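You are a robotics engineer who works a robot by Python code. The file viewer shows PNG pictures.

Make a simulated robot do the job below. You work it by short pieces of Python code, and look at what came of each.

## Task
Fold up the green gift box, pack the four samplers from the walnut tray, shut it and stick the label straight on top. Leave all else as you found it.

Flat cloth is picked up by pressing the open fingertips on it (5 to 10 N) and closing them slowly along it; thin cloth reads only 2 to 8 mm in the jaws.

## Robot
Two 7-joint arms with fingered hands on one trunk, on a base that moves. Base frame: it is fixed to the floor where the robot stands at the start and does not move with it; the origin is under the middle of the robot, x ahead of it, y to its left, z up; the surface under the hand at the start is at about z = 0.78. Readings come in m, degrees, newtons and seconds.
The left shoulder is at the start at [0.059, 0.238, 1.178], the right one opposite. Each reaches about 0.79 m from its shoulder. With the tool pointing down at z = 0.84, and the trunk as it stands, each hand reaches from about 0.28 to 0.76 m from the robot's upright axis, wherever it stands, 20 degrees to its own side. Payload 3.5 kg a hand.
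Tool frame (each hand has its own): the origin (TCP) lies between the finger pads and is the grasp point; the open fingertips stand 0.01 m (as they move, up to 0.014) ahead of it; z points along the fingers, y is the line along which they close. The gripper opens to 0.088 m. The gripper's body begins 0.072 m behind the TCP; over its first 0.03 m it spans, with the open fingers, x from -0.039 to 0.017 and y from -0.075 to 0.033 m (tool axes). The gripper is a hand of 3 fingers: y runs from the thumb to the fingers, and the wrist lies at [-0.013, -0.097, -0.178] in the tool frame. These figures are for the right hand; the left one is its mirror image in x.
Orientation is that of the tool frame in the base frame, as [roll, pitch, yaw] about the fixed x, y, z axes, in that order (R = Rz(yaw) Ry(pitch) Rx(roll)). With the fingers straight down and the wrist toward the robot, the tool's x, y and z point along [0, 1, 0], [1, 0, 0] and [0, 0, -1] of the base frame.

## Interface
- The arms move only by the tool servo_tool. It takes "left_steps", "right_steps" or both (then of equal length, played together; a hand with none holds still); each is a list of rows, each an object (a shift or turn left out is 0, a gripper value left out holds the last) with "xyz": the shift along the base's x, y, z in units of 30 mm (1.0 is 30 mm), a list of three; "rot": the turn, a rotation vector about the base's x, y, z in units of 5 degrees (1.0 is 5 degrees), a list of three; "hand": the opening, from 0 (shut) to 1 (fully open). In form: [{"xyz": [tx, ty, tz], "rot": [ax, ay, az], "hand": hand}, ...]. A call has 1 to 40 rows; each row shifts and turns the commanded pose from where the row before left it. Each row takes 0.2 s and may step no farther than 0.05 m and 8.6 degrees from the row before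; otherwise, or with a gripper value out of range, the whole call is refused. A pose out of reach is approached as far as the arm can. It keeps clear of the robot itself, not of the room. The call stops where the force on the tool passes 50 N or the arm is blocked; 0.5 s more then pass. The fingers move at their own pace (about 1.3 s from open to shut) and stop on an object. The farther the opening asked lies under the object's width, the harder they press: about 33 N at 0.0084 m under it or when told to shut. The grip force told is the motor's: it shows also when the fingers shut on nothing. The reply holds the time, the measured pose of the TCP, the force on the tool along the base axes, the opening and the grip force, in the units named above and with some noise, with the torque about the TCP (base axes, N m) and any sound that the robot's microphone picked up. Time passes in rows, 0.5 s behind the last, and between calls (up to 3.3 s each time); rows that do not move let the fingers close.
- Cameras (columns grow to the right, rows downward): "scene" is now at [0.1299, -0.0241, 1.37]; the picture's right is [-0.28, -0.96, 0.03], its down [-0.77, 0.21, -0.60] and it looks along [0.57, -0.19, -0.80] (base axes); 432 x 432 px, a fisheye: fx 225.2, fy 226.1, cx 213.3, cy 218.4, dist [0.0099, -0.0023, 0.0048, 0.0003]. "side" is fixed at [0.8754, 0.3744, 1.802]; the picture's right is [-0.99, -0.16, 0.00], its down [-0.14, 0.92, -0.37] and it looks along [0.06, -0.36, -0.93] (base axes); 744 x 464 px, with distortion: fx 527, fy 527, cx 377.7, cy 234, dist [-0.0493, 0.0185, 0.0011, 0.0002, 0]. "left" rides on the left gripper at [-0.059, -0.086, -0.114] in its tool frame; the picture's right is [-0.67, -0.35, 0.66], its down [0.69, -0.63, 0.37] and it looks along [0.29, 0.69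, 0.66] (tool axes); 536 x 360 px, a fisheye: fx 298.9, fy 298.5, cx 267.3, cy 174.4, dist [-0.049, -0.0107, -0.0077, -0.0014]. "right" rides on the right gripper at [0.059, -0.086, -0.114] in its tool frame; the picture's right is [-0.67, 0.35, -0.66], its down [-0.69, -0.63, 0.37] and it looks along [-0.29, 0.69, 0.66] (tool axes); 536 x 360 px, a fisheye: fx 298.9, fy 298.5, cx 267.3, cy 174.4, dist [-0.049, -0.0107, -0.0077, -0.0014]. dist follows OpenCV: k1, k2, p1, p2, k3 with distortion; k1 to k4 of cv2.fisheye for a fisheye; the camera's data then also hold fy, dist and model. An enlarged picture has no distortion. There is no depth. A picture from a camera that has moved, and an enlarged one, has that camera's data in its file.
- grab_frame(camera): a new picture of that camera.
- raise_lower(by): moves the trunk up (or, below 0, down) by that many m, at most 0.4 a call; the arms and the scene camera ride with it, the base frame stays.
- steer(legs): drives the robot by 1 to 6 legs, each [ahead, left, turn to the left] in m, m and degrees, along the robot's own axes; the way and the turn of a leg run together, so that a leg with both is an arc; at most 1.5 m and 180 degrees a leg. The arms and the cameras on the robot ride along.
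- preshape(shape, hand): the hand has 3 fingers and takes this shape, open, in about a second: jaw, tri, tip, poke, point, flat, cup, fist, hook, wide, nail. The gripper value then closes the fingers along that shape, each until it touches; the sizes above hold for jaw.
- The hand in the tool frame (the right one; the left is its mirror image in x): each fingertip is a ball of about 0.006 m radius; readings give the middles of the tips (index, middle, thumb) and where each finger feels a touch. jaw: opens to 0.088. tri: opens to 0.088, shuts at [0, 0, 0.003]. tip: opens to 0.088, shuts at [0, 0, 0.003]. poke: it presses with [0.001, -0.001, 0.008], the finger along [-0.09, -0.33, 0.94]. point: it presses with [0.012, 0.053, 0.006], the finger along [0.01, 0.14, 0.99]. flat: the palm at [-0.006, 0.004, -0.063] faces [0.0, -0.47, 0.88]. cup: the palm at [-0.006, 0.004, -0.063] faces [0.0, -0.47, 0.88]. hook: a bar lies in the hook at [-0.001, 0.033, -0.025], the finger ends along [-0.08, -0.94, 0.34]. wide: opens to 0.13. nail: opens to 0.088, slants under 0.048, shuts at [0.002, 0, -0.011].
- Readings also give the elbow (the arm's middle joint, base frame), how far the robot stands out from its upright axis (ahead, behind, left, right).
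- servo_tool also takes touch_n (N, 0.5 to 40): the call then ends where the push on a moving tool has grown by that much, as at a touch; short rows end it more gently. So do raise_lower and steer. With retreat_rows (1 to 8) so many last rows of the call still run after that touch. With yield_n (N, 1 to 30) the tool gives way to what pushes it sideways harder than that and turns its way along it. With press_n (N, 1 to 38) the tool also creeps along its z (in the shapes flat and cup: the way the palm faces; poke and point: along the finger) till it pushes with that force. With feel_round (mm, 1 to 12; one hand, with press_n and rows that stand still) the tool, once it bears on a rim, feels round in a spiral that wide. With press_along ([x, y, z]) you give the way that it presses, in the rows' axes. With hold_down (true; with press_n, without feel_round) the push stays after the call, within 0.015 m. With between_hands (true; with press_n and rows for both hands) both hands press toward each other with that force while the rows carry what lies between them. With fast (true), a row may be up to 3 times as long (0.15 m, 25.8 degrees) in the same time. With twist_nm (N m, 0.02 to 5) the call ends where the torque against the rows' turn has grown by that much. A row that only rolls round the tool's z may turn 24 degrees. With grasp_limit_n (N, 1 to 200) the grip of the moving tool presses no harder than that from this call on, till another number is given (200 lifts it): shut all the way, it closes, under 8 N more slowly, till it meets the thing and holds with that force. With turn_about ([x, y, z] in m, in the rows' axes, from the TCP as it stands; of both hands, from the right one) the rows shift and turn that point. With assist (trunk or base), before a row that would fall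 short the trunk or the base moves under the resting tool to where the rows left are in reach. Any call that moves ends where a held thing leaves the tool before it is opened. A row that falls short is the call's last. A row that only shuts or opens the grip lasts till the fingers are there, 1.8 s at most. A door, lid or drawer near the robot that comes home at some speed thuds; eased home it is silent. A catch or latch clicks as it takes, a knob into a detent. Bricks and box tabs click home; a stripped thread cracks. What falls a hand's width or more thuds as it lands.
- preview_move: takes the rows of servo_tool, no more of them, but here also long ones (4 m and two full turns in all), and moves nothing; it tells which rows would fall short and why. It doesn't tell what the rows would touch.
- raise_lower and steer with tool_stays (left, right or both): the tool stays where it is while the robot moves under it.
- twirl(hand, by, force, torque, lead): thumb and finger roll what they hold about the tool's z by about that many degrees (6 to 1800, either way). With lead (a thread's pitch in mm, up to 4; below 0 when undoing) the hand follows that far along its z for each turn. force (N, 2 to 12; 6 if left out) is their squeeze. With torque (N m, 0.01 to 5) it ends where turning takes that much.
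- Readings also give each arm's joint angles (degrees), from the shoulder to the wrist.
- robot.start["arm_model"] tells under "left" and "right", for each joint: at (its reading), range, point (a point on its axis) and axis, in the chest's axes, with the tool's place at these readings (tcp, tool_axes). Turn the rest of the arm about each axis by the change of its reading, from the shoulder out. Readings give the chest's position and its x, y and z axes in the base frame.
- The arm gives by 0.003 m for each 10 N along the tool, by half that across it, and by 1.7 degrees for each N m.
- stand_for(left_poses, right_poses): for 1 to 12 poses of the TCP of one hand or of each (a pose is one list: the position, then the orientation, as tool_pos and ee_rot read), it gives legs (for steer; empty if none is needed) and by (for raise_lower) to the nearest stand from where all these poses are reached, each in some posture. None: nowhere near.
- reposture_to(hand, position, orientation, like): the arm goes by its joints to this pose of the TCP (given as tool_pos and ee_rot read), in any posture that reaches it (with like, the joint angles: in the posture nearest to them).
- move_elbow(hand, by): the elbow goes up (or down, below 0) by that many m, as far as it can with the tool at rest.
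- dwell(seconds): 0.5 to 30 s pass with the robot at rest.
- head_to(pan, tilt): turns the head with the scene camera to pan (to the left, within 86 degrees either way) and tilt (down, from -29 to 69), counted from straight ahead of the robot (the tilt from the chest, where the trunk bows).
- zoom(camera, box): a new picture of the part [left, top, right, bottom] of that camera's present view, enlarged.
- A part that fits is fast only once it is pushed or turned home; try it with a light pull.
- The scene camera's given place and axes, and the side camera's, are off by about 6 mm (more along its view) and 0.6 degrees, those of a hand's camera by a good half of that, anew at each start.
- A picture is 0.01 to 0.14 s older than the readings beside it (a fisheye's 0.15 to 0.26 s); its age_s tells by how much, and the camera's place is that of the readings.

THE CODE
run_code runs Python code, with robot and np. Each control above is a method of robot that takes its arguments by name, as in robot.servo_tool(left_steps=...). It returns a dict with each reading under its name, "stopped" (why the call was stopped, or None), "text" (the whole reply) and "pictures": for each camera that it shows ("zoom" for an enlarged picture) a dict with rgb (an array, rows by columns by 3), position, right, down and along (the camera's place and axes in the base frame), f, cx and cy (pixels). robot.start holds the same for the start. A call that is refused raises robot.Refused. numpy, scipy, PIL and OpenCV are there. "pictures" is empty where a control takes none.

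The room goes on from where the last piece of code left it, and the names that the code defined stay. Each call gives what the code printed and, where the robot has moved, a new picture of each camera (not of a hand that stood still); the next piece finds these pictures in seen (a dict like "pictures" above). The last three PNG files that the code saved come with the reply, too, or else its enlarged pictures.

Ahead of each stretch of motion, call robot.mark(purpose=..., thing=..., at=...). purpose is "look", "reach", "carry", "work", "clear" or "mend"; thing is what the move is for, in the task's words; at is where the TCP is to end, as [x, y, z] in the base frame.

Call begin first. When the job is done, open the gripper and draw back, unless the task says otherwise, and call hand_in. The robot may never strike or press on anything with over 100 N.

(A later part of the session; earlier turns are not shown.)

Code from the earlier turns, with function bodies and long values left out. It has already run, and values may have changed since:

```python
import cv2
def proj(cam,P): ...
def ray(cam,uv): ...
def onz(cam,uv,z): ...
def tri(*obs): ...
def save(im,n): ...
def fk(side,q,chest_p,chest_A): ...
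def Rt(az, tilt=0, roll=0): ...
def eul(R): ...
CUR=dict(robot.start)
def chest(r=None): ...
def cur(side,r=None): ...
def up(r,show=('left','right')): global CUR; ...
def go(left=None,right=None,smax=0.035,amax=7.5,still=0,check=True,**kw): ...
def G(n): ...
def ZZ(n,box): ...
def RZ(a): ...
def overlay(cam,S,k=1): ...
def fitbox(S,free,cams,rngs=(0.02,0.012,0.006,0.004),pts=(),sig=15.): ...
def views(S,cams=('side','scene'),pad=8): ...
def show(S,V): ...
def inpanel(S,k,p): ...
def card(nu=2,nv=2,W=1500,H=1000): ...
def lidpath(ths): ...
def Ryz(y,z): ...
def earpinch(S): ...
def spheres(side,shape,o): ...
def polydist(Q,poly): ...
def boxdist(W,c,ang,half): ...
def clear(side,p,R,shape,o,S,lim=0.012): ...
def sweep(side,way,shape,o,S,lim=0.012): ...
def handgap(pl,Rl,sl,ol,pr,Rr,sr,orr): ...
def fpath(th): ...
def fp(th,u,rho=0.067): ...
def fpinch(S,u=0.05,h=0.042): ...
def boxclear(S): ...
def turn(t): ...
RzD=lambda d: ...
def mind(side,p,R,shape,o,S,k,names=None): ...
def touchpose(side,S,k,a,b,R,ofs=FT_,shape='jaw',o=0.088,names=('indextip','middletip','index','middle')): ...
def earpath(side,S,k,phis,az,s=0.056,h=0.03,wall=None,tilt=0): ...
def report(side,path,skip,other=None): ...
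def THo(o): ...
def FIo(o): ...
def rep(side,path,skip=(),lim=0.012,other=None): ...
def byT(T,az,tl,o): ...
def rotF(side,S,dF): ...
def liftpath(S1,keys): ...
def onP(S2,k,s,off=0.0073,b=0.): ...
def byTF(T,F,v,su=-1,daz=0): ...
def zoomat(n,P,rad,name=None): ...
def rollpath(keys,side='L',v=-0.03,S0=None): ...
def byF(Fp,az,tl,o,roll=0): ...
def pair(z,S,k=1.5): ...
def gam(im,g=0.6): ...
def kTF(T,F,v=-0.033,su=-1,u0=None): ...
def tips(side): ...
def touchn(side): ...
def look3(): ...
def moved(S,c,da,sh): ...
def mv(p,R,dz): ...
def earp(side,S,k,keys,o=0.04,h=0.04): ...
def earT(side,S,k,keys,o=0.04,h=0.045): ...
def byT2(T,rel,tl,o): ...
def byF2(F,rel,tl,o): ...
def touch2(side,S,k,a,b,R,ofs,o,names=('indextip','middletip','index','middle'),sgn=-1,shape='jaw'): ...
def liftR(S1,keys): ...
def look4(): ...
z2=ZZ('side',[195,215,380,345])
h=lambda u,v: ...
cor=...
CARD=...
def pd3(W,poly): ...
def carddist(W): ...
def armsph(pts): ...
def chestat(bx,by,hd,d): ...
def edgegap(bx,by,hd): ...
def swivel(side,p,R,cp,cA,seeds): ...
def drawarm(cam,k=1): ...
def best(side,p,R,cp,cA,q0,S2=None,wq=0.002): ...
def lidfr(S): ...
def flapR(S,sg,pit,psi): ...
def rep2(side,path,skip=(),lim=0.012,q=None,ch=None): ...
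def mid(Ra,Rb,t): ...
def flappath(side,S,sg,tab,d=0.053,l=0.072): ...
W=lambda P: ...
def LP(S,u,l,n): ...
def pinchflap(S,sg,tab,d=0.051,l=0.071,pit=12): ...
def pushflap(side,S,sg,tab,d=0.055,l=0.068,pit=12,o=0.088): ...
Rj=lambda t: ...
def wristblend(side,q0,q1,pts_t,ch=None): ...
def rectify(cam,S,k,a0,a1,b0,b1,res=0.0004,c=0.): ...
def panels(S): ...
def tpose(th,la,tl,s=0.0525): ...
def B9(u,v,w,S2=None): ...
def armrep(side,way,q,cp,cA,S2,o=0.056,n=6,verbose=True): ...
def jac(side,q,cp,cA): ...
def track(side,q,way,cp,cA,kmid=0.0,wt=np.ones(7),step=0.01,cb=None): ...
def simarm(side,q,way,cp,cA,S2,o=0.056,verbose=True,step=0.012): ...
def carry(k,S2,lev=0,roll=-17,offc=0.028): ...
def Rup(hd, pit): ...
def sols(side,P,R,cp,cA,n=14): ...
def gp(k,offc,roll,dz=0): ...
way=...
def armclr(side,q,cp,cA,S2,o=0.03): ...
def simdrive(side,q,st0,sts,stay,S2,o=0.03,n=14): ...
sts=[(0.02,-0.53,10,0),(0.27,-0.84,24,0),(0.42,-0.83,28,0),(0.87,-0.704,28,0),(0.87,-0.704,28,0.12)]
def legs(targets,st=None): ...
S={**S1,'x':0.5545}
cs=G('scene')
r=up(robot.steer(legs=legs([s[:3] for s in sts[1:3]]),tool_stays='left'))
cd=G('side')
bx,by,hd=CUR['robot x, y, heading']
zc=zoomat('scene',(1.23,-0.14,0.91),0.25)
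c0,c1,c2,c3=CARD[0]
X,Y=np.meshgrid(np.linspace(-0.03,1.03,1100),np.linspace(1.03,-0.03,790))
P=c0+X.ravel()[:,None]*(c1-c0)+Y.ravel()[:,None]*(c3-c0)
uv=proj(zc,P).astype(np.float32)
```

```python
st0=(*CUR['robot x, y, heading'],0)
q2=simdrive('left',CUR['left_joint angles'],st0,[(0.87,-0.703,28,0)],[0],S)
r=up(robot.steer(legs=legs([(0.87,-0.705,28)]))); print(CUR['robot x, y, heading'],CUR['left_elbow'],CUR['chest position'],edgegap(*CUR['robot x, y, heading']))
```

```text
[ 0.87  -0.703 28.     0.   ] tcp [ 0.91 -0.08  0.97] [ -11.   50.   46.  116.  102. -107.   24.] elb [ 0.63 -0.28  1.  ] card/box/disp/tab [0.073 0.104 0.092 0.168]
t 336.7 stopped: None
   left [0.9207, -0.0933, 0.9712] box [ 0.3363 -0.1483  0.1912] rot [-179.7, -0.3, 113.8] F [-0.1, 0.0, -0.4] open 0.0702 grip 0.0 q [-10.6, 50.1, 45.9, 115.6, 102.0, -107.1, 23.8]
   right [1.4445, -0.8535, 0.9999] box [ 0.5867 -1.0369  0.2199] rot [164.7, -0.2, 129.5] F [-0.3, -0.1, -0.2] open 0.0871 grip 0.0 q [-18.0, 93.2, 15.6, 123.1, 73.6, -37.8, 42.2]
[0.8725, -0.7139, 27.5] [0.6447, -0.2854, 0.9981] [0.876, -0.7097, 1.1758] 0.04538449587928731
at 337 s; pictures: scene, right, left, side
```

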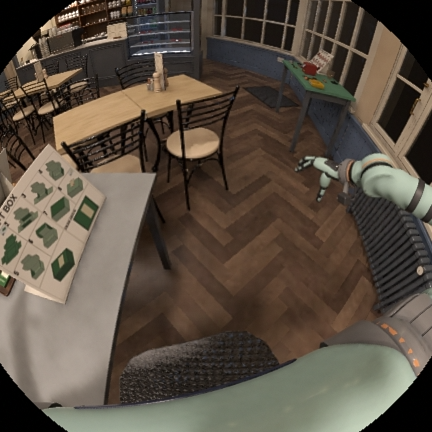

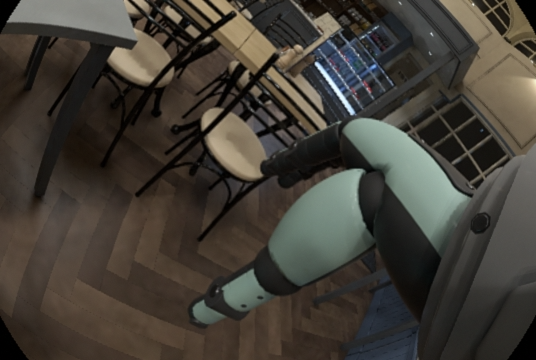

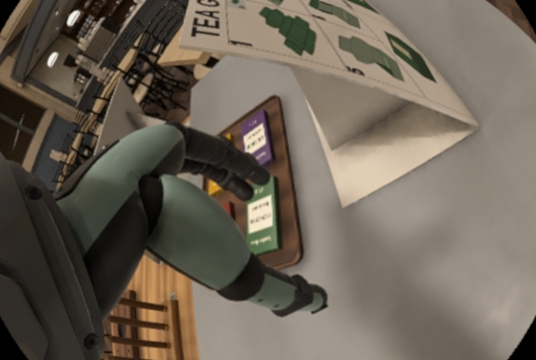

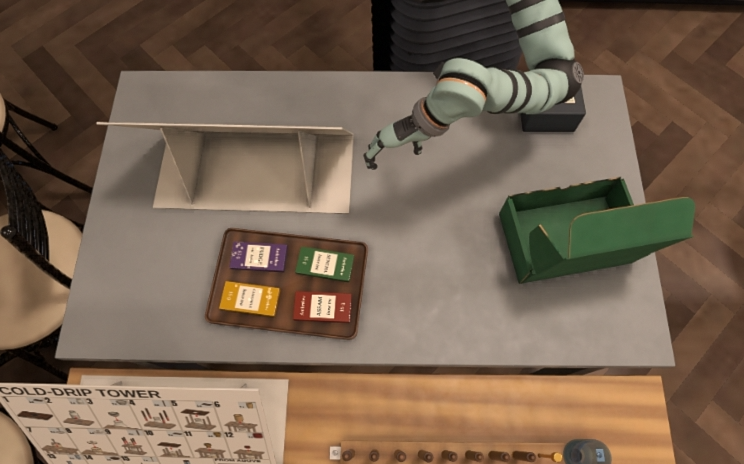

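```python
r=up(robot.raise_lower(by=-0.12,tool_stays='left')); print(CUR['robot x, y, heading'],CUR['left_elbow'],CUR['chest position'],CUR['chest axes'],CUR['stands out'],chestat(*CUR['robot x, y, heading'],0.12))
cp,cA=chest(); simarm('left',CUR['left_joint angles'],way,cp,cA,S,step=0.015);
```

```text
t 339.1 stopped: None
   left [0.9204, -0.0933, 0.9722] box [ 0.336  -0.1482  0.1922] rot [-179.8, -0.3, 113.8] F [-0.1, 0.4, -0.2] open 0.0702 grip 0.0 q [-19.5, 66.0, 71.9, 117.0, 127.2, -113.3, 35.7]
   right [1.4421, -0.8534, 0.8816] box [ 0.5845 -1.036   0.1016] rot [164.8, -0.3, 129.5] F [0.4, -0.2, 0.8] open 0.0871 grip 0.0 q [-27.0, 80.4, 39.4, 131.2, 80.1, -48.4, 37.1]
[0.8724, -0.7139, 27.5] [0.6396, -0.2426, 0.9695] [0.9183, -0.6881, 1.0492] [[0.8549, 0.4447, -0.2672], [-0.4616, 0.8871, -0.0002], [0.2369, 0.1235, 0.9637]] [0.503, 0.264, 0.605, 0.604] (array([ 0.91454874, -0.68744923,  1.056     ]), array([[ 0.85836852,  0.44683837, -0.25206936],
       [-0.46174861,  0.88701083,  0.        ],
       [ 0.22358825,  0.11639268,  0.96770917]]))
   [0.93 0.05 0.9 ] [ -9.  67.  49. 102.  82. -98.  86.] elb [ 0.67 -0.22  0.95] card/box/disp/tab [0.055 0.084 0.058 0.113] e 0.0
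   [1.08 0.1  0.85] [ 28.  71.   8.  80.  67. -88.  93.] elb [ 0.8  -0.17  0.95] card/box/disp/tab [0.042 0.082 0.075 0.117] e 0.0
   [1.144 0.07  0.815] [ 37.  63.  -2.  80.  59. -92. 103.] elb [ 0.84 -0.17  0.93] card/box/disp/tab [0.019 0.107 0.152 0.093] e 0.0
   [1.144 0.07  0.79 ] [ 36.  62.  -3.  78.  56. -88. 102.] elb [ 0.84 -0.18  0.92] card/box/disp/tab [0.021 0.128 0.163 0.084] e 0.0
   [1.144 0.07  0.81 ] [ 37.  63.  -2.  80.  58. -91. 103.] elb [ 0.84 -0.17  0.92] card/box/disp/tab [0.021 0.129 0.164 0.087] e 0.0
   [1.141 0.16  0.81 ] [ 54.  62.  -6.  45.  56. -71.  71.] elb [ 0.91 -0.17  0.96] card/box/disp/tab [0.028 0.135 0.17  0.095] e 0.0
   [1.141 0.16  0.79 ] [ 54.  61.  -7.  43.  55. -67.  70.] elb [ 0.91 -0.17  0.95] card/box/disp/tab [0.038 0.192 0.196 0.113] e 0.0
   [0.996 0.153 0.81 ] [ 18.  74.  11.  68.  68. -71.  80.] elb [ 0.76 -0.18  0.96] card/box/disp/tab [0.053 0.089 0.134 0.112] e 0.0
   [1.019 0.155 0.79 ] [ 28.  71.   3.  63.  64. -75.  80.] elb [ 0.8  -0.17  0.95] card/box/disp/tab [0.108 0.094 0.139 0.119] e 0.0
   [1.031 0.068 0.81 ] [ 10.  75.  11.  91.  69. -82.  94.] elb [ 0.74 -0.18  0.96] card/box/disp/tab [0.048 0.088 0.121 0.12 ] e 0.0
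   [1.031 0.068 0.79 ] [ 10.  73.  10.  90.  66. -80.  93.] elb [ 0.74 -0.19  0.95] card/box/disp/tab [0.052 0.081 0.115 0.121] e 0.0
   [0.98 0.06 0.83] [ -6.  76.  26.  96.  73. -82.  93.] elb [ 0.69 -0.2   0.98] card/box/disp/tab [0.055 0.082 0.108 0.127] e 0.0
   [ 0.87 -0.02  0.9 ] [-33.  62.  63. 119.  87. -97.  91.] elb [ 0.6  -0.28  0.98] card/box/disp/tab [0.047 0.093 0.074 0.147] e 0.0
at 339 s; pictures: scene, right, side
```

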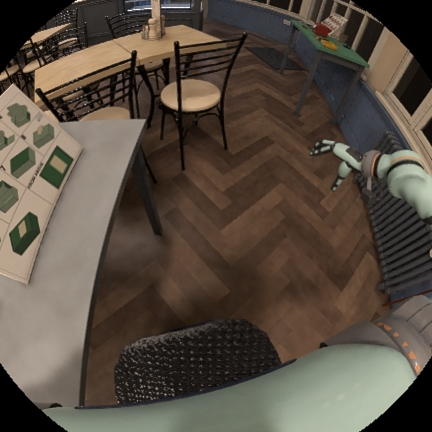

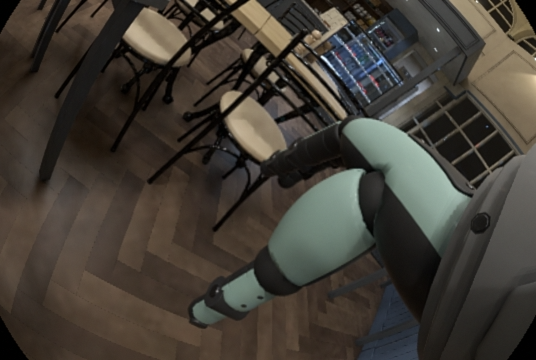

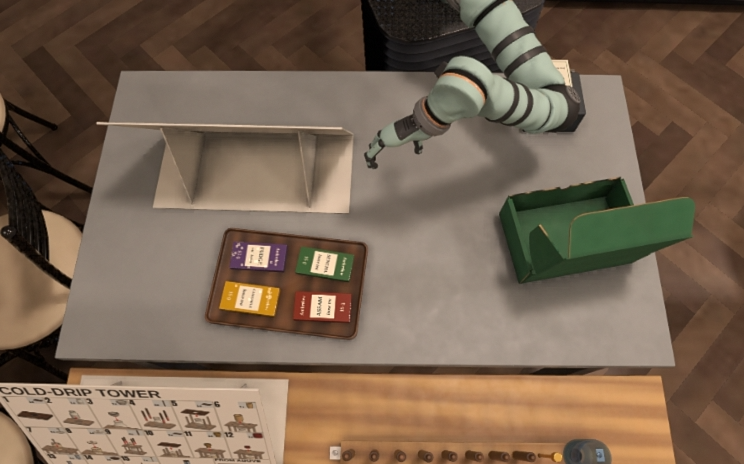

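```python
w1=[(np.array([0.925,0.0,0.935]),Rt(55,0,-8)),(np.array([0.965,0.08,0.89]),Rt(82,0,-16)),(np.array([1.06,0.115,0.85]),Rt(94,0,-18))]
q,_=simarm('left',CUR['left_joint angles'],w1,cp,cA,S)
robot.mark(purpose='reach',thing='purple fudge sampler',at=[1.14,0.07,0.79])
r=go(left=[(a,b,0.07/0.088) for a,b in w1],smax=0.035,amax=8); print(CUR['left_elbow'])
zt=zoomat('left',(1.17,0.12,0.79),0.12); save(cv2.resize(zt['rgb'],None,fx=2,fy=2,interpolation=cv2.INTER_CUBIC),'a.png'); cl=G('left'); save(cv2.resize(cl['rgb'],None,fx=2,fy=2,interpolation=cv2.INTER_CUBIC),'b.png')
```

```text
[0.925 0.    0.935] [ -13.   68.   59.  104.  104. -103.   52.] elb [ 0.66 -0.23  0.96] card/box/disp/tab [0.085 0.098 0.071 0.129] e 0.0
   [0.965 0.08  0.89 ] [ -0.  71.  40.  91.  82. -90.  73.] elb [ 0.7  -0.2   0.96] card/box/disp/tab [0.055 0.081 0.075 0.124] e 0.0
   [1.06  0.115 0.85 ] [ 26.  71.  12.  78.  67. -86.  89.] elb [ 0.79 -0.17  0.95] card/box/disp/tab [0.06  0.082 0.1   0.118] e 0.0
t 341.7 stopped: None
   left joints allow a turn about the tool's z of : [100.0, -80.0]
   left [1.0586, 0.1147, 0.8501] box [0.534  0.004  0.0701] rot [179.9, 17.9, -175.9] F [0.3, 0.1, 0.8] open 0.0702 grip 0.0 q [24.1, 73.4, 11.6, 79.1, 69.4, -85.4, 90.9]
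[0.7836, -0.1699, 0.9563]
at 342 s; pictures: scene, left, side, a.png, b.png
```

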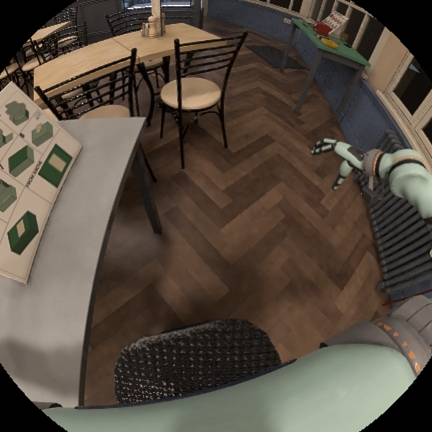

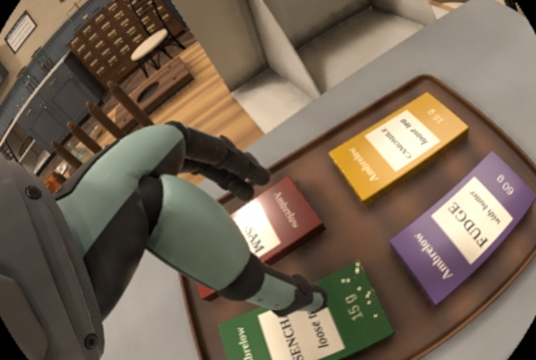

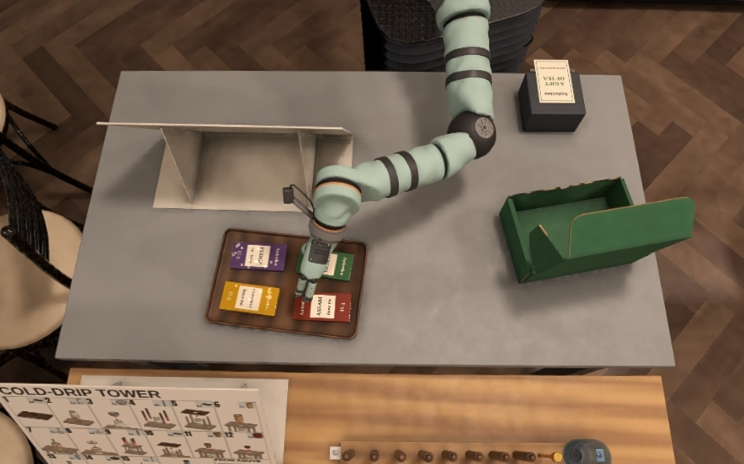

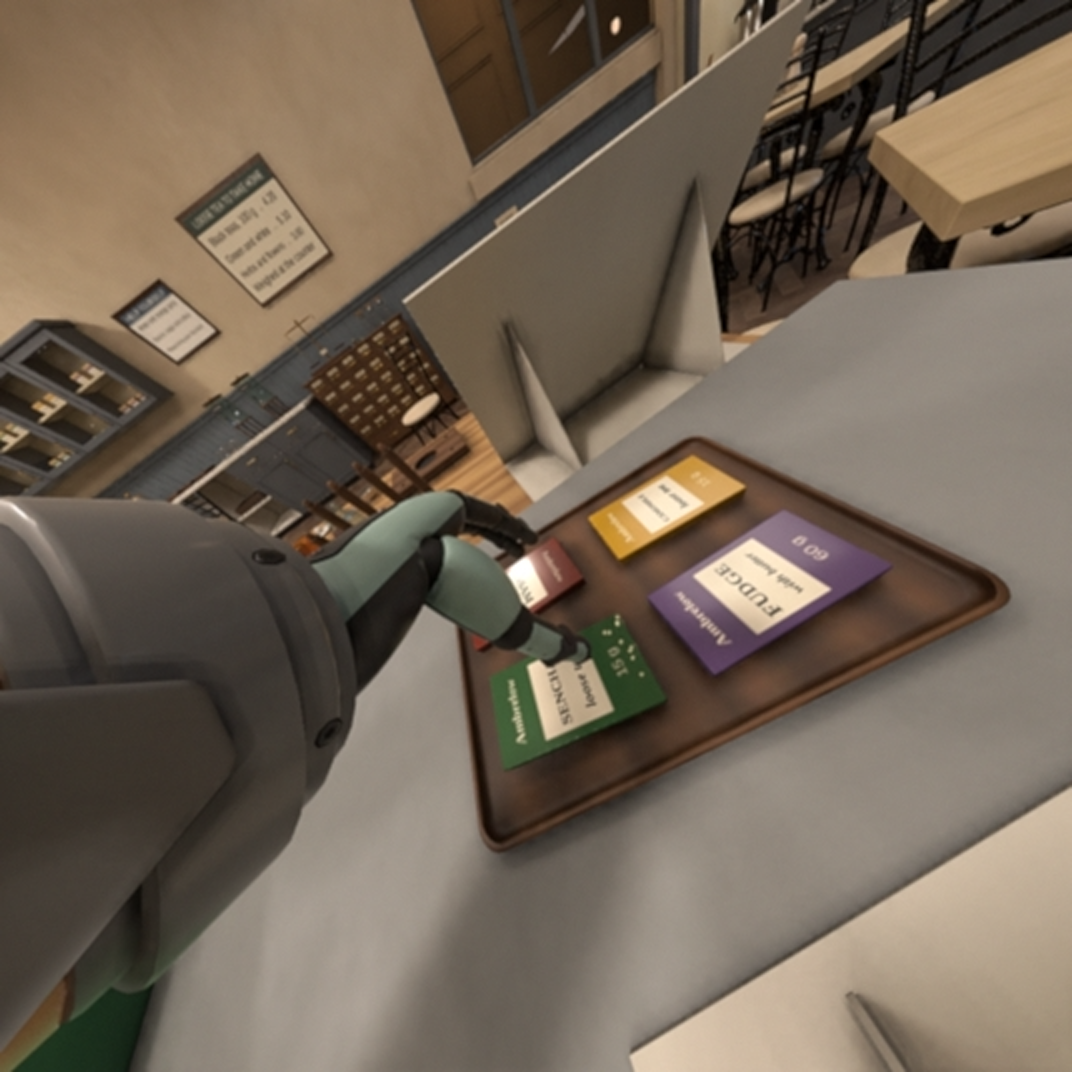

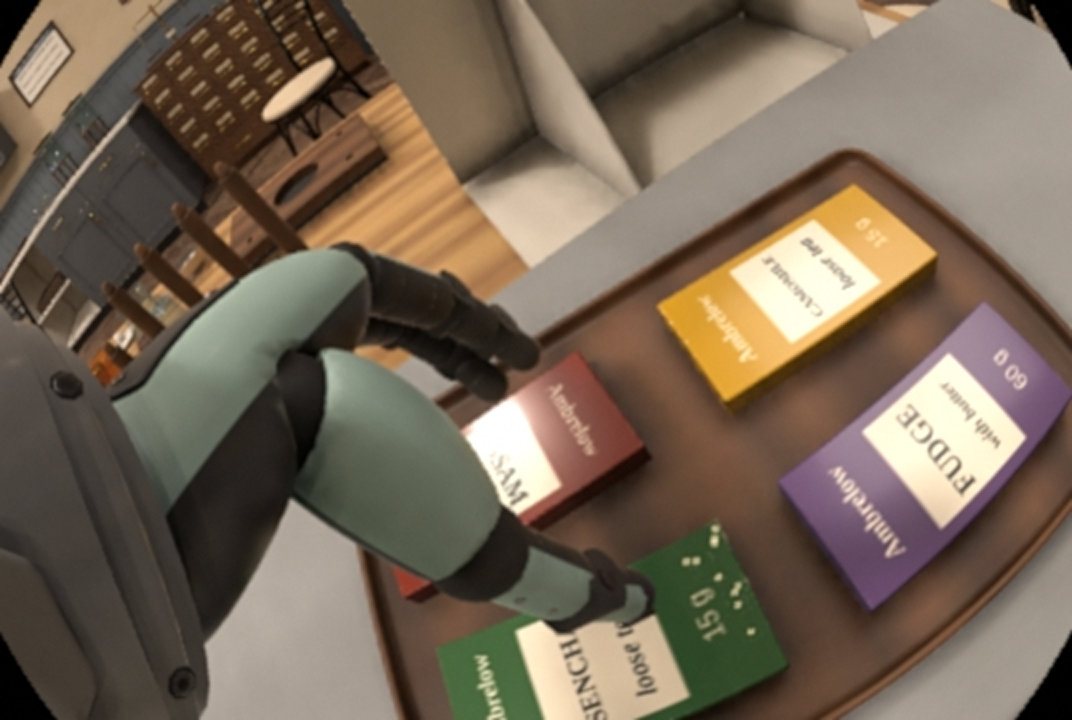

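```python
obs={'yellow':[((660,308),(651,712)),((854,184),(260,662)),((937,254),(307,470)),((727,399),(691,519))],
'purple':[((780,481),(719,393)),((984,303),(333,371)),((872,603),(741,210))],
'green':[((715,521),(803,405)),((787,664),(844,223)),((437,650),(1182,467))],
'red':[((577,353),(786,737)),((645,446),(806,541)),((404,596),(1198,558))]}
for k,L in obs.items():
    for a,b in L:
        p,e=tri((cl,h(*a)),(z2,h(*b))); print(k,p.round(4),np.round(e[0],4),'handcam@.795',onz(cl,h(*a),0.795).round(4),'side@.795',onz(z2,h(*b),0.795).round(4))
for t,b in [((727,399),(731,411)),((937,254),(936,270)),((645,446),(650,458))]:
    p=onz(cl,h(*t),0.795); o,w_=ray(cl,h(*b)); s=np.linalg.norm((p-o)[:2])/np.linalg.norm(w_[:2]); print('thick',0.795-(o+w_*s)[2])
```

```text
yellow [1.1121 0.1893 0.8001] 0.0009 handcam@.795 [1.1137 0.194  0.795 ] side@.795 [1.1123 0.1883 0.795 ]
yellow [1.2187 0.1922 0.8025] 0.0005 handcam@.795 [1.2237 0.199  0.795 ] side@.795 [1.2218 0.1906 0.795 ]
yellow [1.219  0.1378 0.8035] 0.0009 handcam@.795 [1.2244 0.1432 0.795 ] side@.795 [1.2228 0.1354 0.795 ]
yellow [1.1127 0.1354 0.8033] 0.0014 handcam@.795 [1.1152 0.1406 0.795 ] side@.795 [1.1132 0.1333 0.795 ]
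purple [1.1125 0.0989 0.8044] 0.0014 handcam@.795 [1.1154 0.1028 0.795 ] side@.795 [1.1133 0.0962 0.795 ]
purple [1.2191 0.1087 0.8027] 0.0012 handcam@.795 [1.2235 0.1124 0.795 ] side@.795 [1.2228 0.106  0.795 ]
purple [1.1158 0.0478 0.8142] 0.0016 handcam@.795 [1.1209 0.05   0.795 ] side@.795 [1.1187 0.0413 0.795 ]
green [1.0889 0.0988 0.803 ] 0.0016 handcam@.795 [1.0905 0.1024 0.795 ] side@.795 [1.0891 0.0961 0.795 ]
green [1.088  0.0457 0.8069] 0.0021 handcam@.795 [1.09   0.0476 0.795 ] side@.795 [1.0885 0.0408 0.795 ]
green [0.9816 0.1005 0.797 ] 0.0024 handcam@.795 [0.9822 0.1028 0.795 ] side@.795 [0.9802 0.0982 0.795 ]
red [1.0743 0.1907 0.7999] 0.0009 handcam@.795 [1.0748 0.1954 0.795 ] side@.795 [1.0743 0.1896 0.795 ]
red [1.0803 0.1366 0.8013] 0.0015 handcam@.795 [1.0815 0.1408 0.795 ] side@.795 [1.0802 0.1347 0.795 ]
red [0.9731 0.1261 0.798 ] 0.0028 handcam@.795 [0.9735 0.1294 0.795 ] side@.795 [0.9714 0.1234 0.795 ]
thick 0.009008957614699997
thick 0.009686015029659378
thick 0.009359523979911688
at 342 s; pictures: none, as the robot has not moved
```

```python
ZT=0.794
Y=[onz(cl,h(*a),ZT) for a,b in obs['yellow']]; Pp_=[onz(cl,h(*a),ZT) for a,b in obs['purple']]; Gr=[onz(cl,h(*a),ZT) for a,b in obs['green']]; Rd=[onz(cl,h(*a),ZT) for a,b in obs['red']]
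SAM={'yellow':(*np.mean(Y,0)[:2],1.6),'purple':(*((Pp_[1]+Pp_[2])/2)[:2],5.1),'green':(*((Gr[1]+Gr[2])/2)[:2],-0.6),'red':(*((Rd[0]+Rd[2])/2)[:2],6.0)}
print({k:np.round(v,4) for k,v in SAM.items()})
print('card base corner',onz(zt,h(632,1052),0.782).round(3),'rib foot',onz(zt,h(850,993),0.782).round(3))
if 'CARD0' not in globals(): CARD0=[c.copy() for c in CARD]
CARD=[c+np.array([0.001,0.006,0]) for c in CARD0]
def gp(k,offc,roll,z,tilt=1): x,y,a=SAM[k]; return np.array([x,y,z])-RzD(a)@np.array([offc,0,0]),Rt(90+a,tilt,roll)
cp,cA=chest()
for roll,offc in((-15,0.033),(-18,0.03),(-12,0.036)):
    P,R=gp('purple',offc,roll,0.81); q=track('left',CUR['left_joint angles'],[(P,R)],cp,cA)[-1]; pts=fk('left',q,cp,cA)[2]; A_,r_=armsph(pts); N,Q,s=spheres('left','jaw',0.068); dh=carddist(P+Q@R.T)-s; da_=carddist(A_)-r_
    print(roll,offc,N[dh.argmin()],dh.min().round(3),'arm',da_.argmin(),da_.min().round(3),A_[da_.argmin()].round(3))
save(drawarm(G('side'),2)[200:700,500:1100],'a.png')
```

```text
{'yellow': array([1.1697, 0.1699, 1.6   ]), 'purple': array([1.1726, 0.0815, 5.1   ]), 'green': array([ 1.0358,  0.0754, -0.6   ]), 'red': array([1.0238, 0.1631, 6.    ])}
card base corner [ 1.01  -0.044  0.782] rib foot [ 1.094 -0.045  0.782]
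-15 0.033 wrist 0.028 arm 24 0.02 [ 1.005 -0.066  0.956]
-18 0.03 wrist 0.027 arm 24 0.022 [ 1.    -0.067  0.952]
-12 0.036 wrist 0.029 arm 24 0.018 [ 1.011 -0.066  0.959]
at 342 s; pictures: a.png
```

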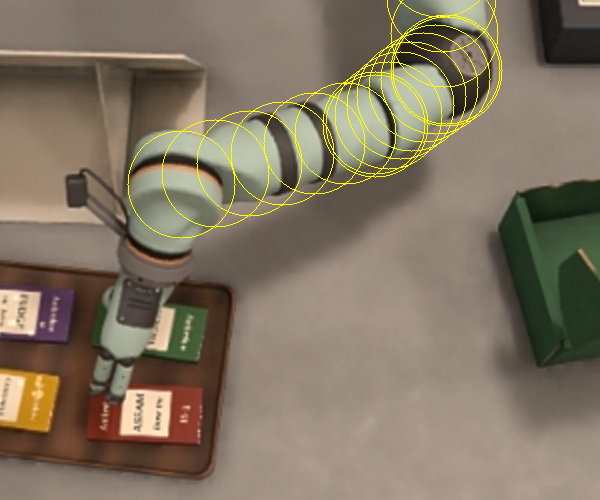

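```python
P,R=gp('purple',0.032,-16,0.806); print(CUR['left_fingertips'])
r=go(left=[(P+[-0.02,0.008,0.022],R,None),(P,R,None)],smax=0.025)
cl=G('left'); im=cv2.resize(cl['rgb'],None,fx=2,fy=2,interpolation=cv2.INTER_CUBIC)
def samrect(x,y,a,z): return np.array([np.array([x,y,z])+RzD(a)@np.array([i*0.055,j*0.0275,0]) for i,j in((1,1),(1,-1),(-1,-1),(-1,1))])
def drawsam(cam,L,k=2):
    im=cv2.resize(cam['rgb'],None,fx=k,fy=k,interpolation=cv2.INTER_CUBIC)
    for x,y,a,z in L:
        c=samrect(x,y,a,z); pts=np.vstack([np.linspace(c[i],c[(i+1)%4],12) for i in range(4)]); uv=proj(cam,pts)
        if np.abs(uv).max()<3000: cv2.polylines(im,[(((uv+0.5)*k-0.5)*16).astype(np.int32)],True,(0,255,255),1,cv2.LINE_AA,4)
    return im
save(drawsam(cl,[(*v,ZT) for v in SAM.values()]),'a.png'); save(cv2.resize(ZZ('side',[180,100,480,340])['rgb'],None,fx=1.5,fy=1.5),'b.png')
```

```text
[[-0.0053, 0.0412, 0.0029], [0.009, 0.0411, 0.0036], [0.0001, -0.0423, 0.0031]]
t 343.1 stopped: None
   left joints allow a turn about the tool's z of : [110.0, -70.0]
   left [1.1429, 0.0782, 0.8045] box [ 0.602  -0.0577  0.0245] rot [179.3, 16.1, -175.2] F [-0.5, 0.0, 0.5] open 0.0702 grip 0.0 q [37.3, 64.4, -2.7, 78.8, 58.4, -90.0, 101.7]
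at 343 s; pictures: scene, left, side, a.png, b.png
```

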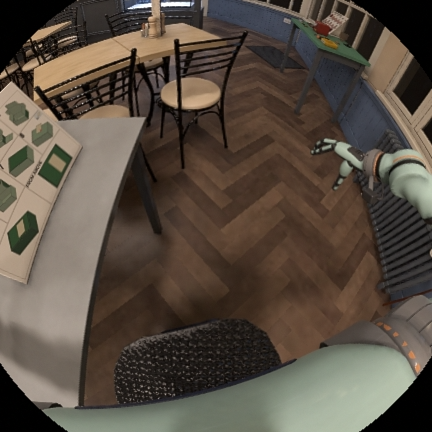

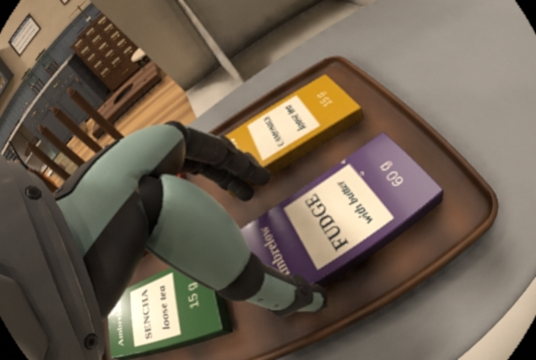

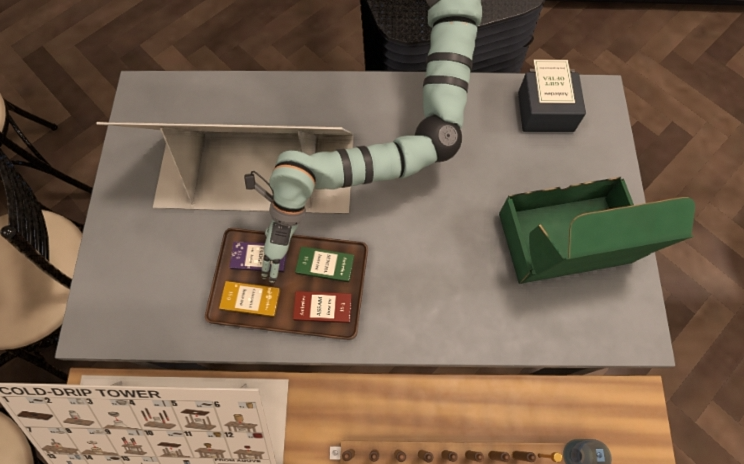

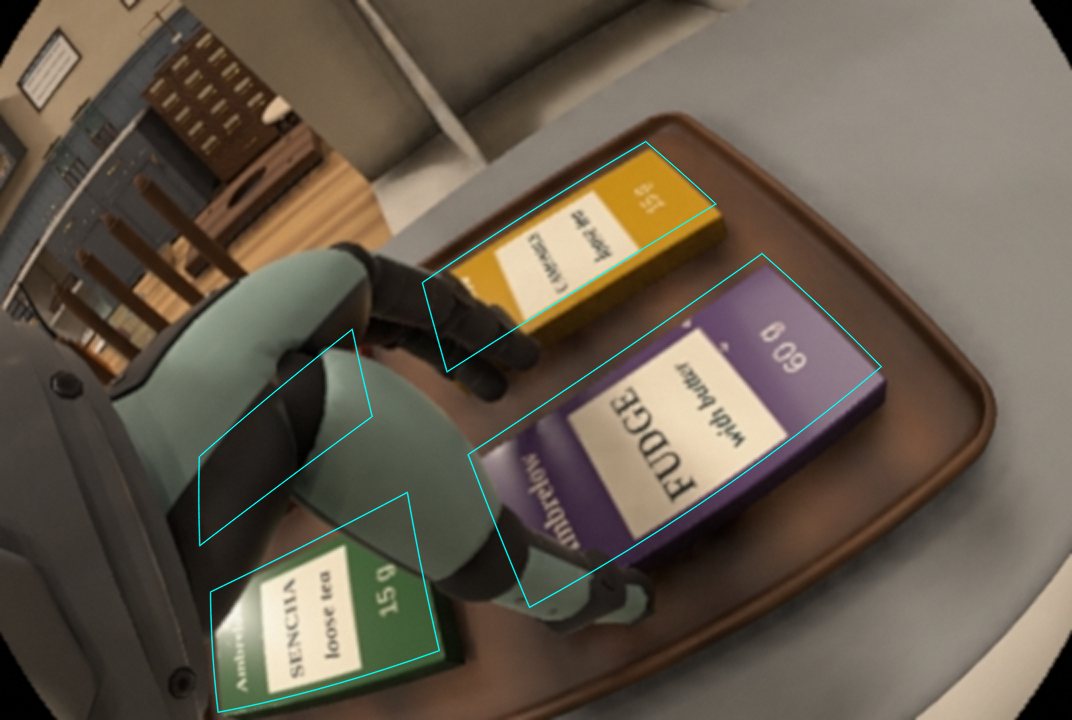

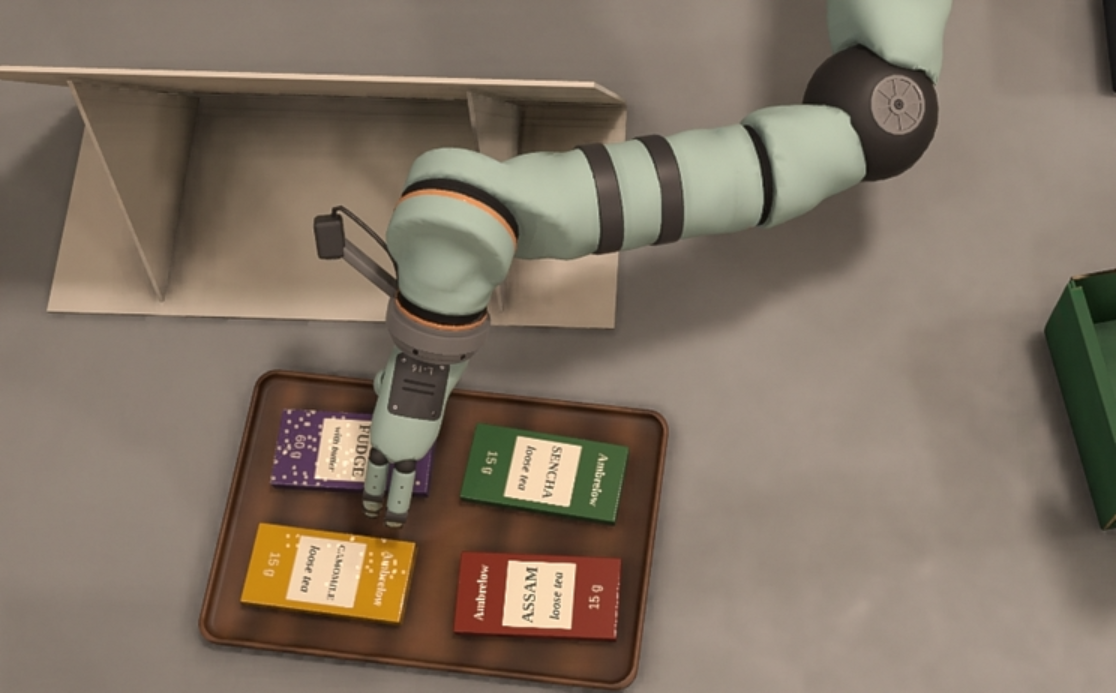

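```python
for n_,a,b in [('p++',(785,511),(766,267)),('p+-',(891,565),(886,377)),('y++',(691,455),(649,149)),('y+-',(745,489),(722,212)),('g+-',(666,699),(460,655))]:
    p,e=tri((zt,h(*a)),(cl,h(*b))); print(n_,p.round(4),round(e[0],4),onz(cl,h(*b),0.7925).round(4))
p,R=cur('left'); print([(p+R@np.array(t)).round(4) for t in CUR['left_fingertips']]); print(proj(cl,[p+R@np.array(t) for t in CUR['left_fingertips']])*2)
for t,b in [((886,377),(885,403)),((722,212),(722,240))]:
    P_=onz(cl,h(*t),0.7925); o,w_=ray(cl,h(*b)); s=np.linalg.norm((P_-o)[:2])/np.linalg.norm(w_[:2]); print('thick',0.7925-(o+w_*s)[2])
```

```text
p++ [1.2251 0.1122 0.791 ] 0.0015 [1.2235 0.1093 0.7925]
p+- [1.2318 0.0587 0.7893] 0.0012 [1.2297 0.0562 0.7925]
y++ [1.2261 0.2042 0.788 ] 0.0019 [1.223  0.1948 0.7925]
y+- [1.2274 0.1456 0.7876] 0.0002 [1.2255 0.1403 0.7925]
g+- [1.0899 0.0482 0.7821] 0.0002 [1.0959 0.0443 0.7925]
[array([1.1452, 0.1198, 0.8037]), array([1.1317, 0.1185, 0.799 ]), array([1.1473, 0.0362, 0.801 ])]
[[520.81600151 353.50485069]
 [492.11311708 386.0880897 ]
 [631.02969813 602.01001185]]
thick 0.014053985816397052
thick 0.012705428604782187
at 343 s; pictures: none, as the robot has not moved
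```

```python
r=up(robot.servo_tool(left_steps=[{'xyz':[-0.02,-0.01,-0.1]}]*7,touch_n=2.0),['left']); print(CUR['left_fingertips'],r.get('left_touch'))
p,R=cur('left'); print([(p+R@np.array(t)).round(4) for t in CUR['left_fingertips']])
```

```text
t 344.5 stopped: stopped in row 4 (left hand): the force on the tool changed by as much as was asked; the commanded pose now lies on the row's line, as far along as the tool got
   left_touch : [None, [0.0127, 0.0421, 0.0102], None]
   left joints allow a turn about the tool's z of : [110.0, -70.0]
   stopped in row 4 (left hand) : the force on the tool changed by as much as was asked; the commanded pose now lies on the row's line, as far along as the tool got
   left [1.1412, 0.0777, 0.7965] box [ 0.6002 -0.0577  0.0165] rot [179.3, 16.0, -175.3] F [0.0, -0.1, 1.0] open 0.0707 grip 0.1 q [36.6, 63.9, -2.8, 78.7, 57.4, -88.7, 101.6]
[[-0.0053, 0.0412, 0.0029], [0.009, 0.0411, 0.0036], [0.0001, -0.0423, 0.0031]] [None, [0.0127, 0.0421, 0.0102], None]
[array([1.1436, 0.1193, 0.7957]), array([1.1301, 0.1181, 0.791 ]), array([1.1456, 0.0357, 0.793 ])]
at 345 s; pictures: scene, left, side
```

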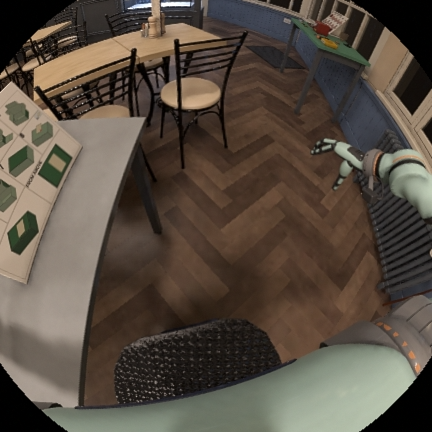

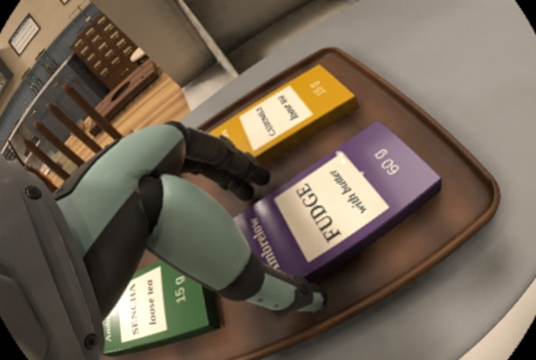

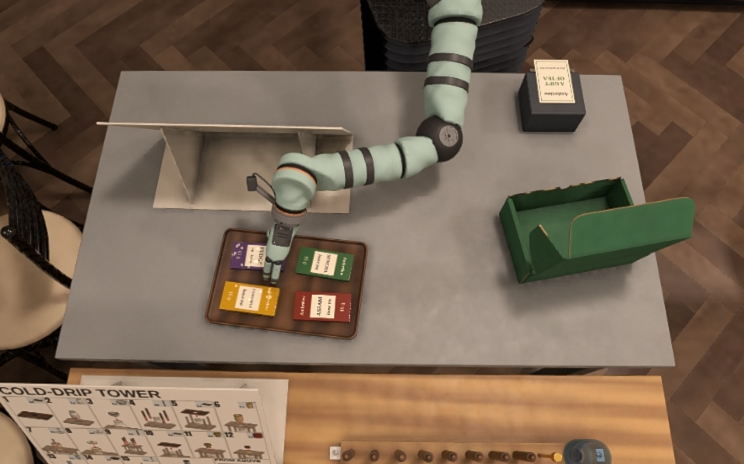

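```python
r=up(robot.servo_tool(left_steps=[{'xyz':[0,0,0.03]},{'hand':0.0}],grasp_limit_n=12),['left']); print(CUR['left_fingertips'])
p,R=cur('left'); zg=p[2]
if 0.045<CUR['left_opening']<0.06:
    robot.mark(purpose='carry',thing='purple fudge sampler',at=gp('yellow',0.032,-16,0.81)[0].tolist())
    r=go(left=[(p+[0,0.002,0.016],R,None)],smax=0.01); print(CUR['left_fingertips'])
    cl=G('left'); save(cv2.resize(cl['rgb'],None,fx=2,fy=2,interpolation=cv2.INTER_CUBIC),'a.png'); zs=ZZ('side',[200,215,380,345]); save(cv2.resize(zs['rgb'],None,fx=1.5,fy=1.5),'b.png')
```

```text
t 346.5 stopped: None
   left_touch : [[-0.0052, 0.0273, 0.0029], [0.0091, 0.0275, 0.0033], [0.0004, -0.0295, 0.0032]]
   left joints allow a turn about the tool's z of : [110.0, -70.0]
   left [1.1412, 0.0775, 0.7969] box [ 0.6002 -0.0578  0.0169] rot [179.3, 16.1, -175.4] F [-1.0, -0.3, 1.3] open 0.0501 grip 12.2 q [36.5, 64.0, -2.8, 78.8, 57.6, -88.9, 101.6]
[[-0.0056, 0.0294, 0.003], [0.0085, 0.0312, 0.0027], [0.0004, -0.0331, 0.0034]]
t 347.3 stopped: None
   left_touch : [[-0.0047, 0.0275, 0.0029], [0.0086, 0.0269, 0.0026], [0.0004, -0.0296, 0.003]]
   left joints allow a turn about the tool's z of : [110.0, -70.0]
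   left [1.1413, 0.0793, 0.8133] box [ 0.6008 -0.0562  0.0333] rot [179.3, 16.1, -175.4] F [0.5, 0.7, -0.6] open 0.0501 grip 11.9 q [37.6, 64.9, -2.0, 79.2, 59.4, -91.2, 101.7]
[[-0.0056, 0.0294, 0.003], [0.0085, 0.0312, 0.0027], [0.0004, -0.0331, 0.0034]]
at 347 s; pictures: scene, left, side, a.png, b.png
```

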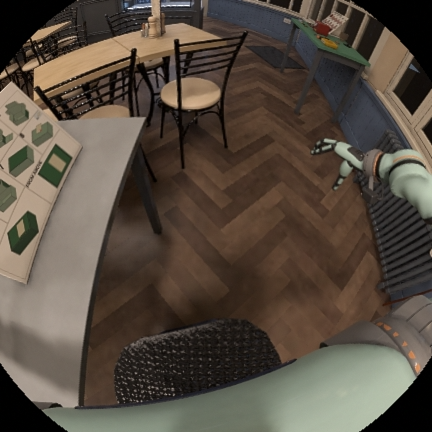

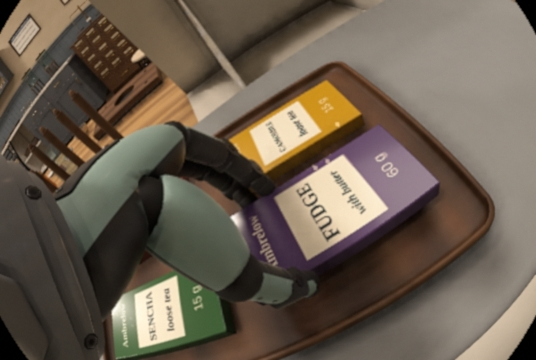

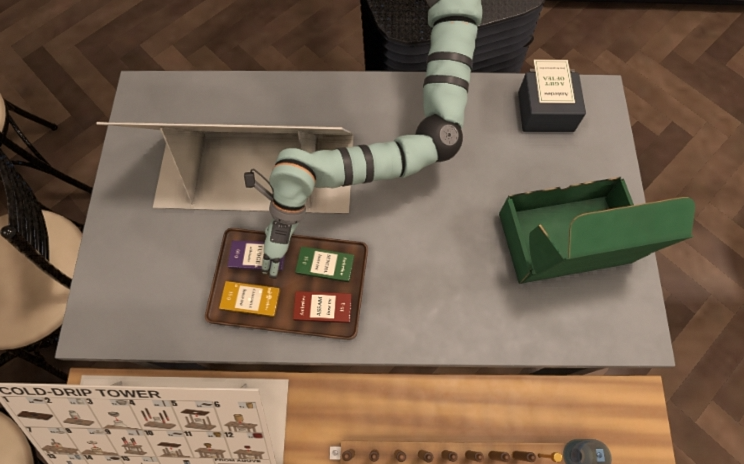

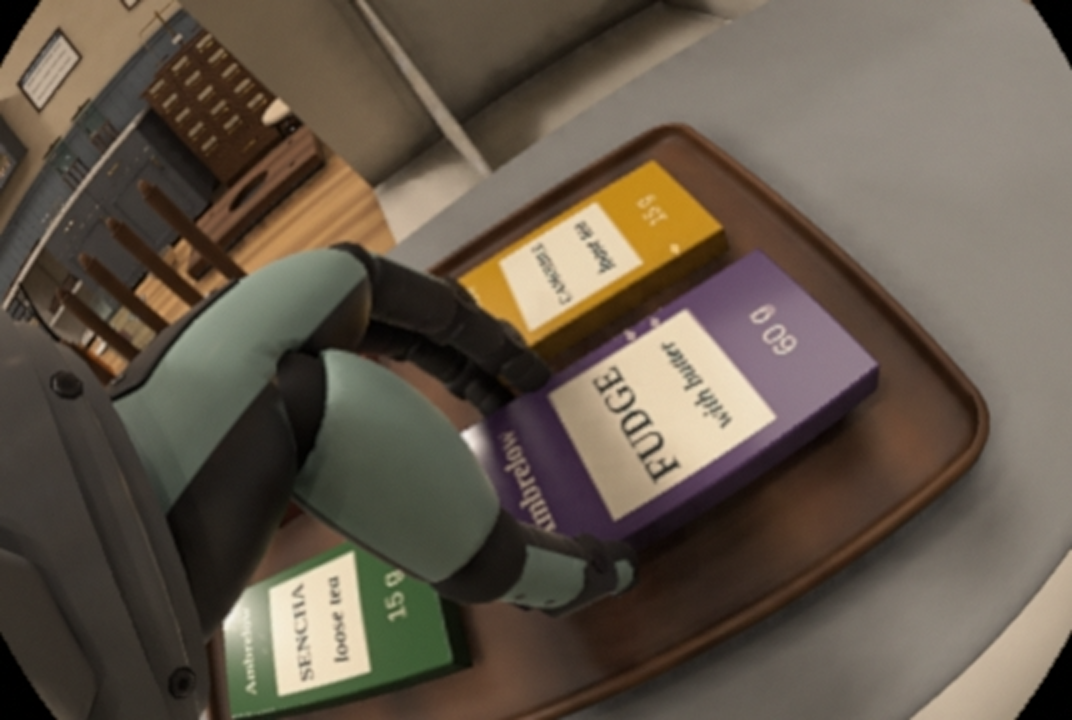

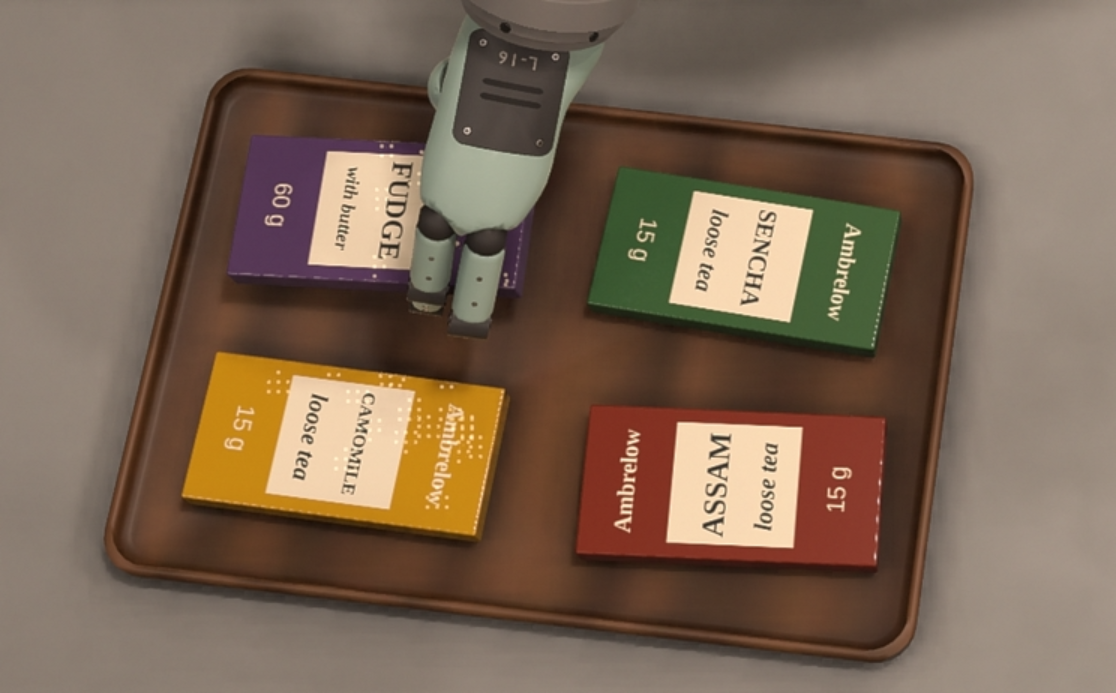

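```python
h15=lambda u,v:((u-0.25)/1.5,(v-0.25)/1.5)
a,b,c=[onz(zs,h15(*u),0.811) for u in((252,136),(228,274),(521,287))]; pc=(a+c)/2; pa=np.degrees(np.arctan2(*(b-c)[1::-1])); print(pc.round(4),round(pa,1))
SS={}
for k,cc_ in cor.items():
    P_=np.array([onz(z2,h(*u),0.797) for u in cc_]); d=(P_[0]-P_[1]+P_[3]-P_[2])/2; SS[k]=(P_.mean(0),np.degrees(np.arctan2(d[1],d[0])))
print({k:(v[0].round(4),round(v[1],1)) for k,v in SS.items()})
p,R=cur('left'); OFF=np.array([0.001,0.006,0])   # side-camera frame -> robot's reading frame
def moveheld(pc,pa,k,z):
    Q=RzD(SS[k][1]-pa); P=SS[k][0]+OFF+Q@(p-(pc+OFF)); P[2]=z; return P,Q@R
P,R2=moveheld(pc,pa,'yellow',zg+0.0135); print(P.round(4),eul(R2))
simarm('left',CUR['left_joint angles'],[(P,R2)],*chest(),S)
r=go(left=[(p+[0,0.012,0.007],R,None),(P+[0,-0.012,0.009],R2,None),(P+[0,0,0.005],R2,None),(P,R2,None)],smax=0.016)
cl=G('left'); save(cv2.resize(cl['rgb'],None,fx=2,fy=2,interpolation=cv2.INTER_CUBIC),'a.png'); zs=ZZ('side',[200,215,380,345]); save(cv2.resize(zs['rgb'],None,fx=1.5,fy=1.5),'b.png')
```

```text
[1.1687 0.0762 0.811 ] 5.9
{'purple': (array([1.17  , 0.0742, 0.797 ]), np.float64(5.1)), 'green': (array([1.034, 0.07 , 0.797]), np.float64(-0.9)), 'yellow': (array([1.167 , 0.1623, 0.797 ]), np.float64(1.1)), 'red': (array([1.0226, 0.1568, 0.797 ]), np.float64(6.1))}
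[1.1394 0.1677 0.8104] [179.3      16.1     179.88318]
   [1.139 0.168 0.81 ] [ 56.  62.  -7.  43.  57. -70.  69.] elb [ 0.91 -0.16  0.96] card/box/disp/tab [0.026 0.133 0.172 0.1  ] e 0.0
t 348.9 stopped: None
   left_touch : [[-0.0046, 0.0278, 0.0028], [0.0091, 0.0272, 0.0024], [-0.0006, -0.0289, 0.0032]]
   left joints allow a turn about the tool's z of : [50.0, -30.0]
   left [1.1399, 0.167, 0.8115] box [0.6278 0.0273 0.0315] rot [179.0, 15.9, -179.9] F [-0.1, 0.5, -0.5] open 0.0501 grip 12.1 q [55.1, 63.0, -6.2, 44.7, 56.6, -70.9, 69.9]
at 349 s; pictures: scene, left, side, a.png, b.png
```

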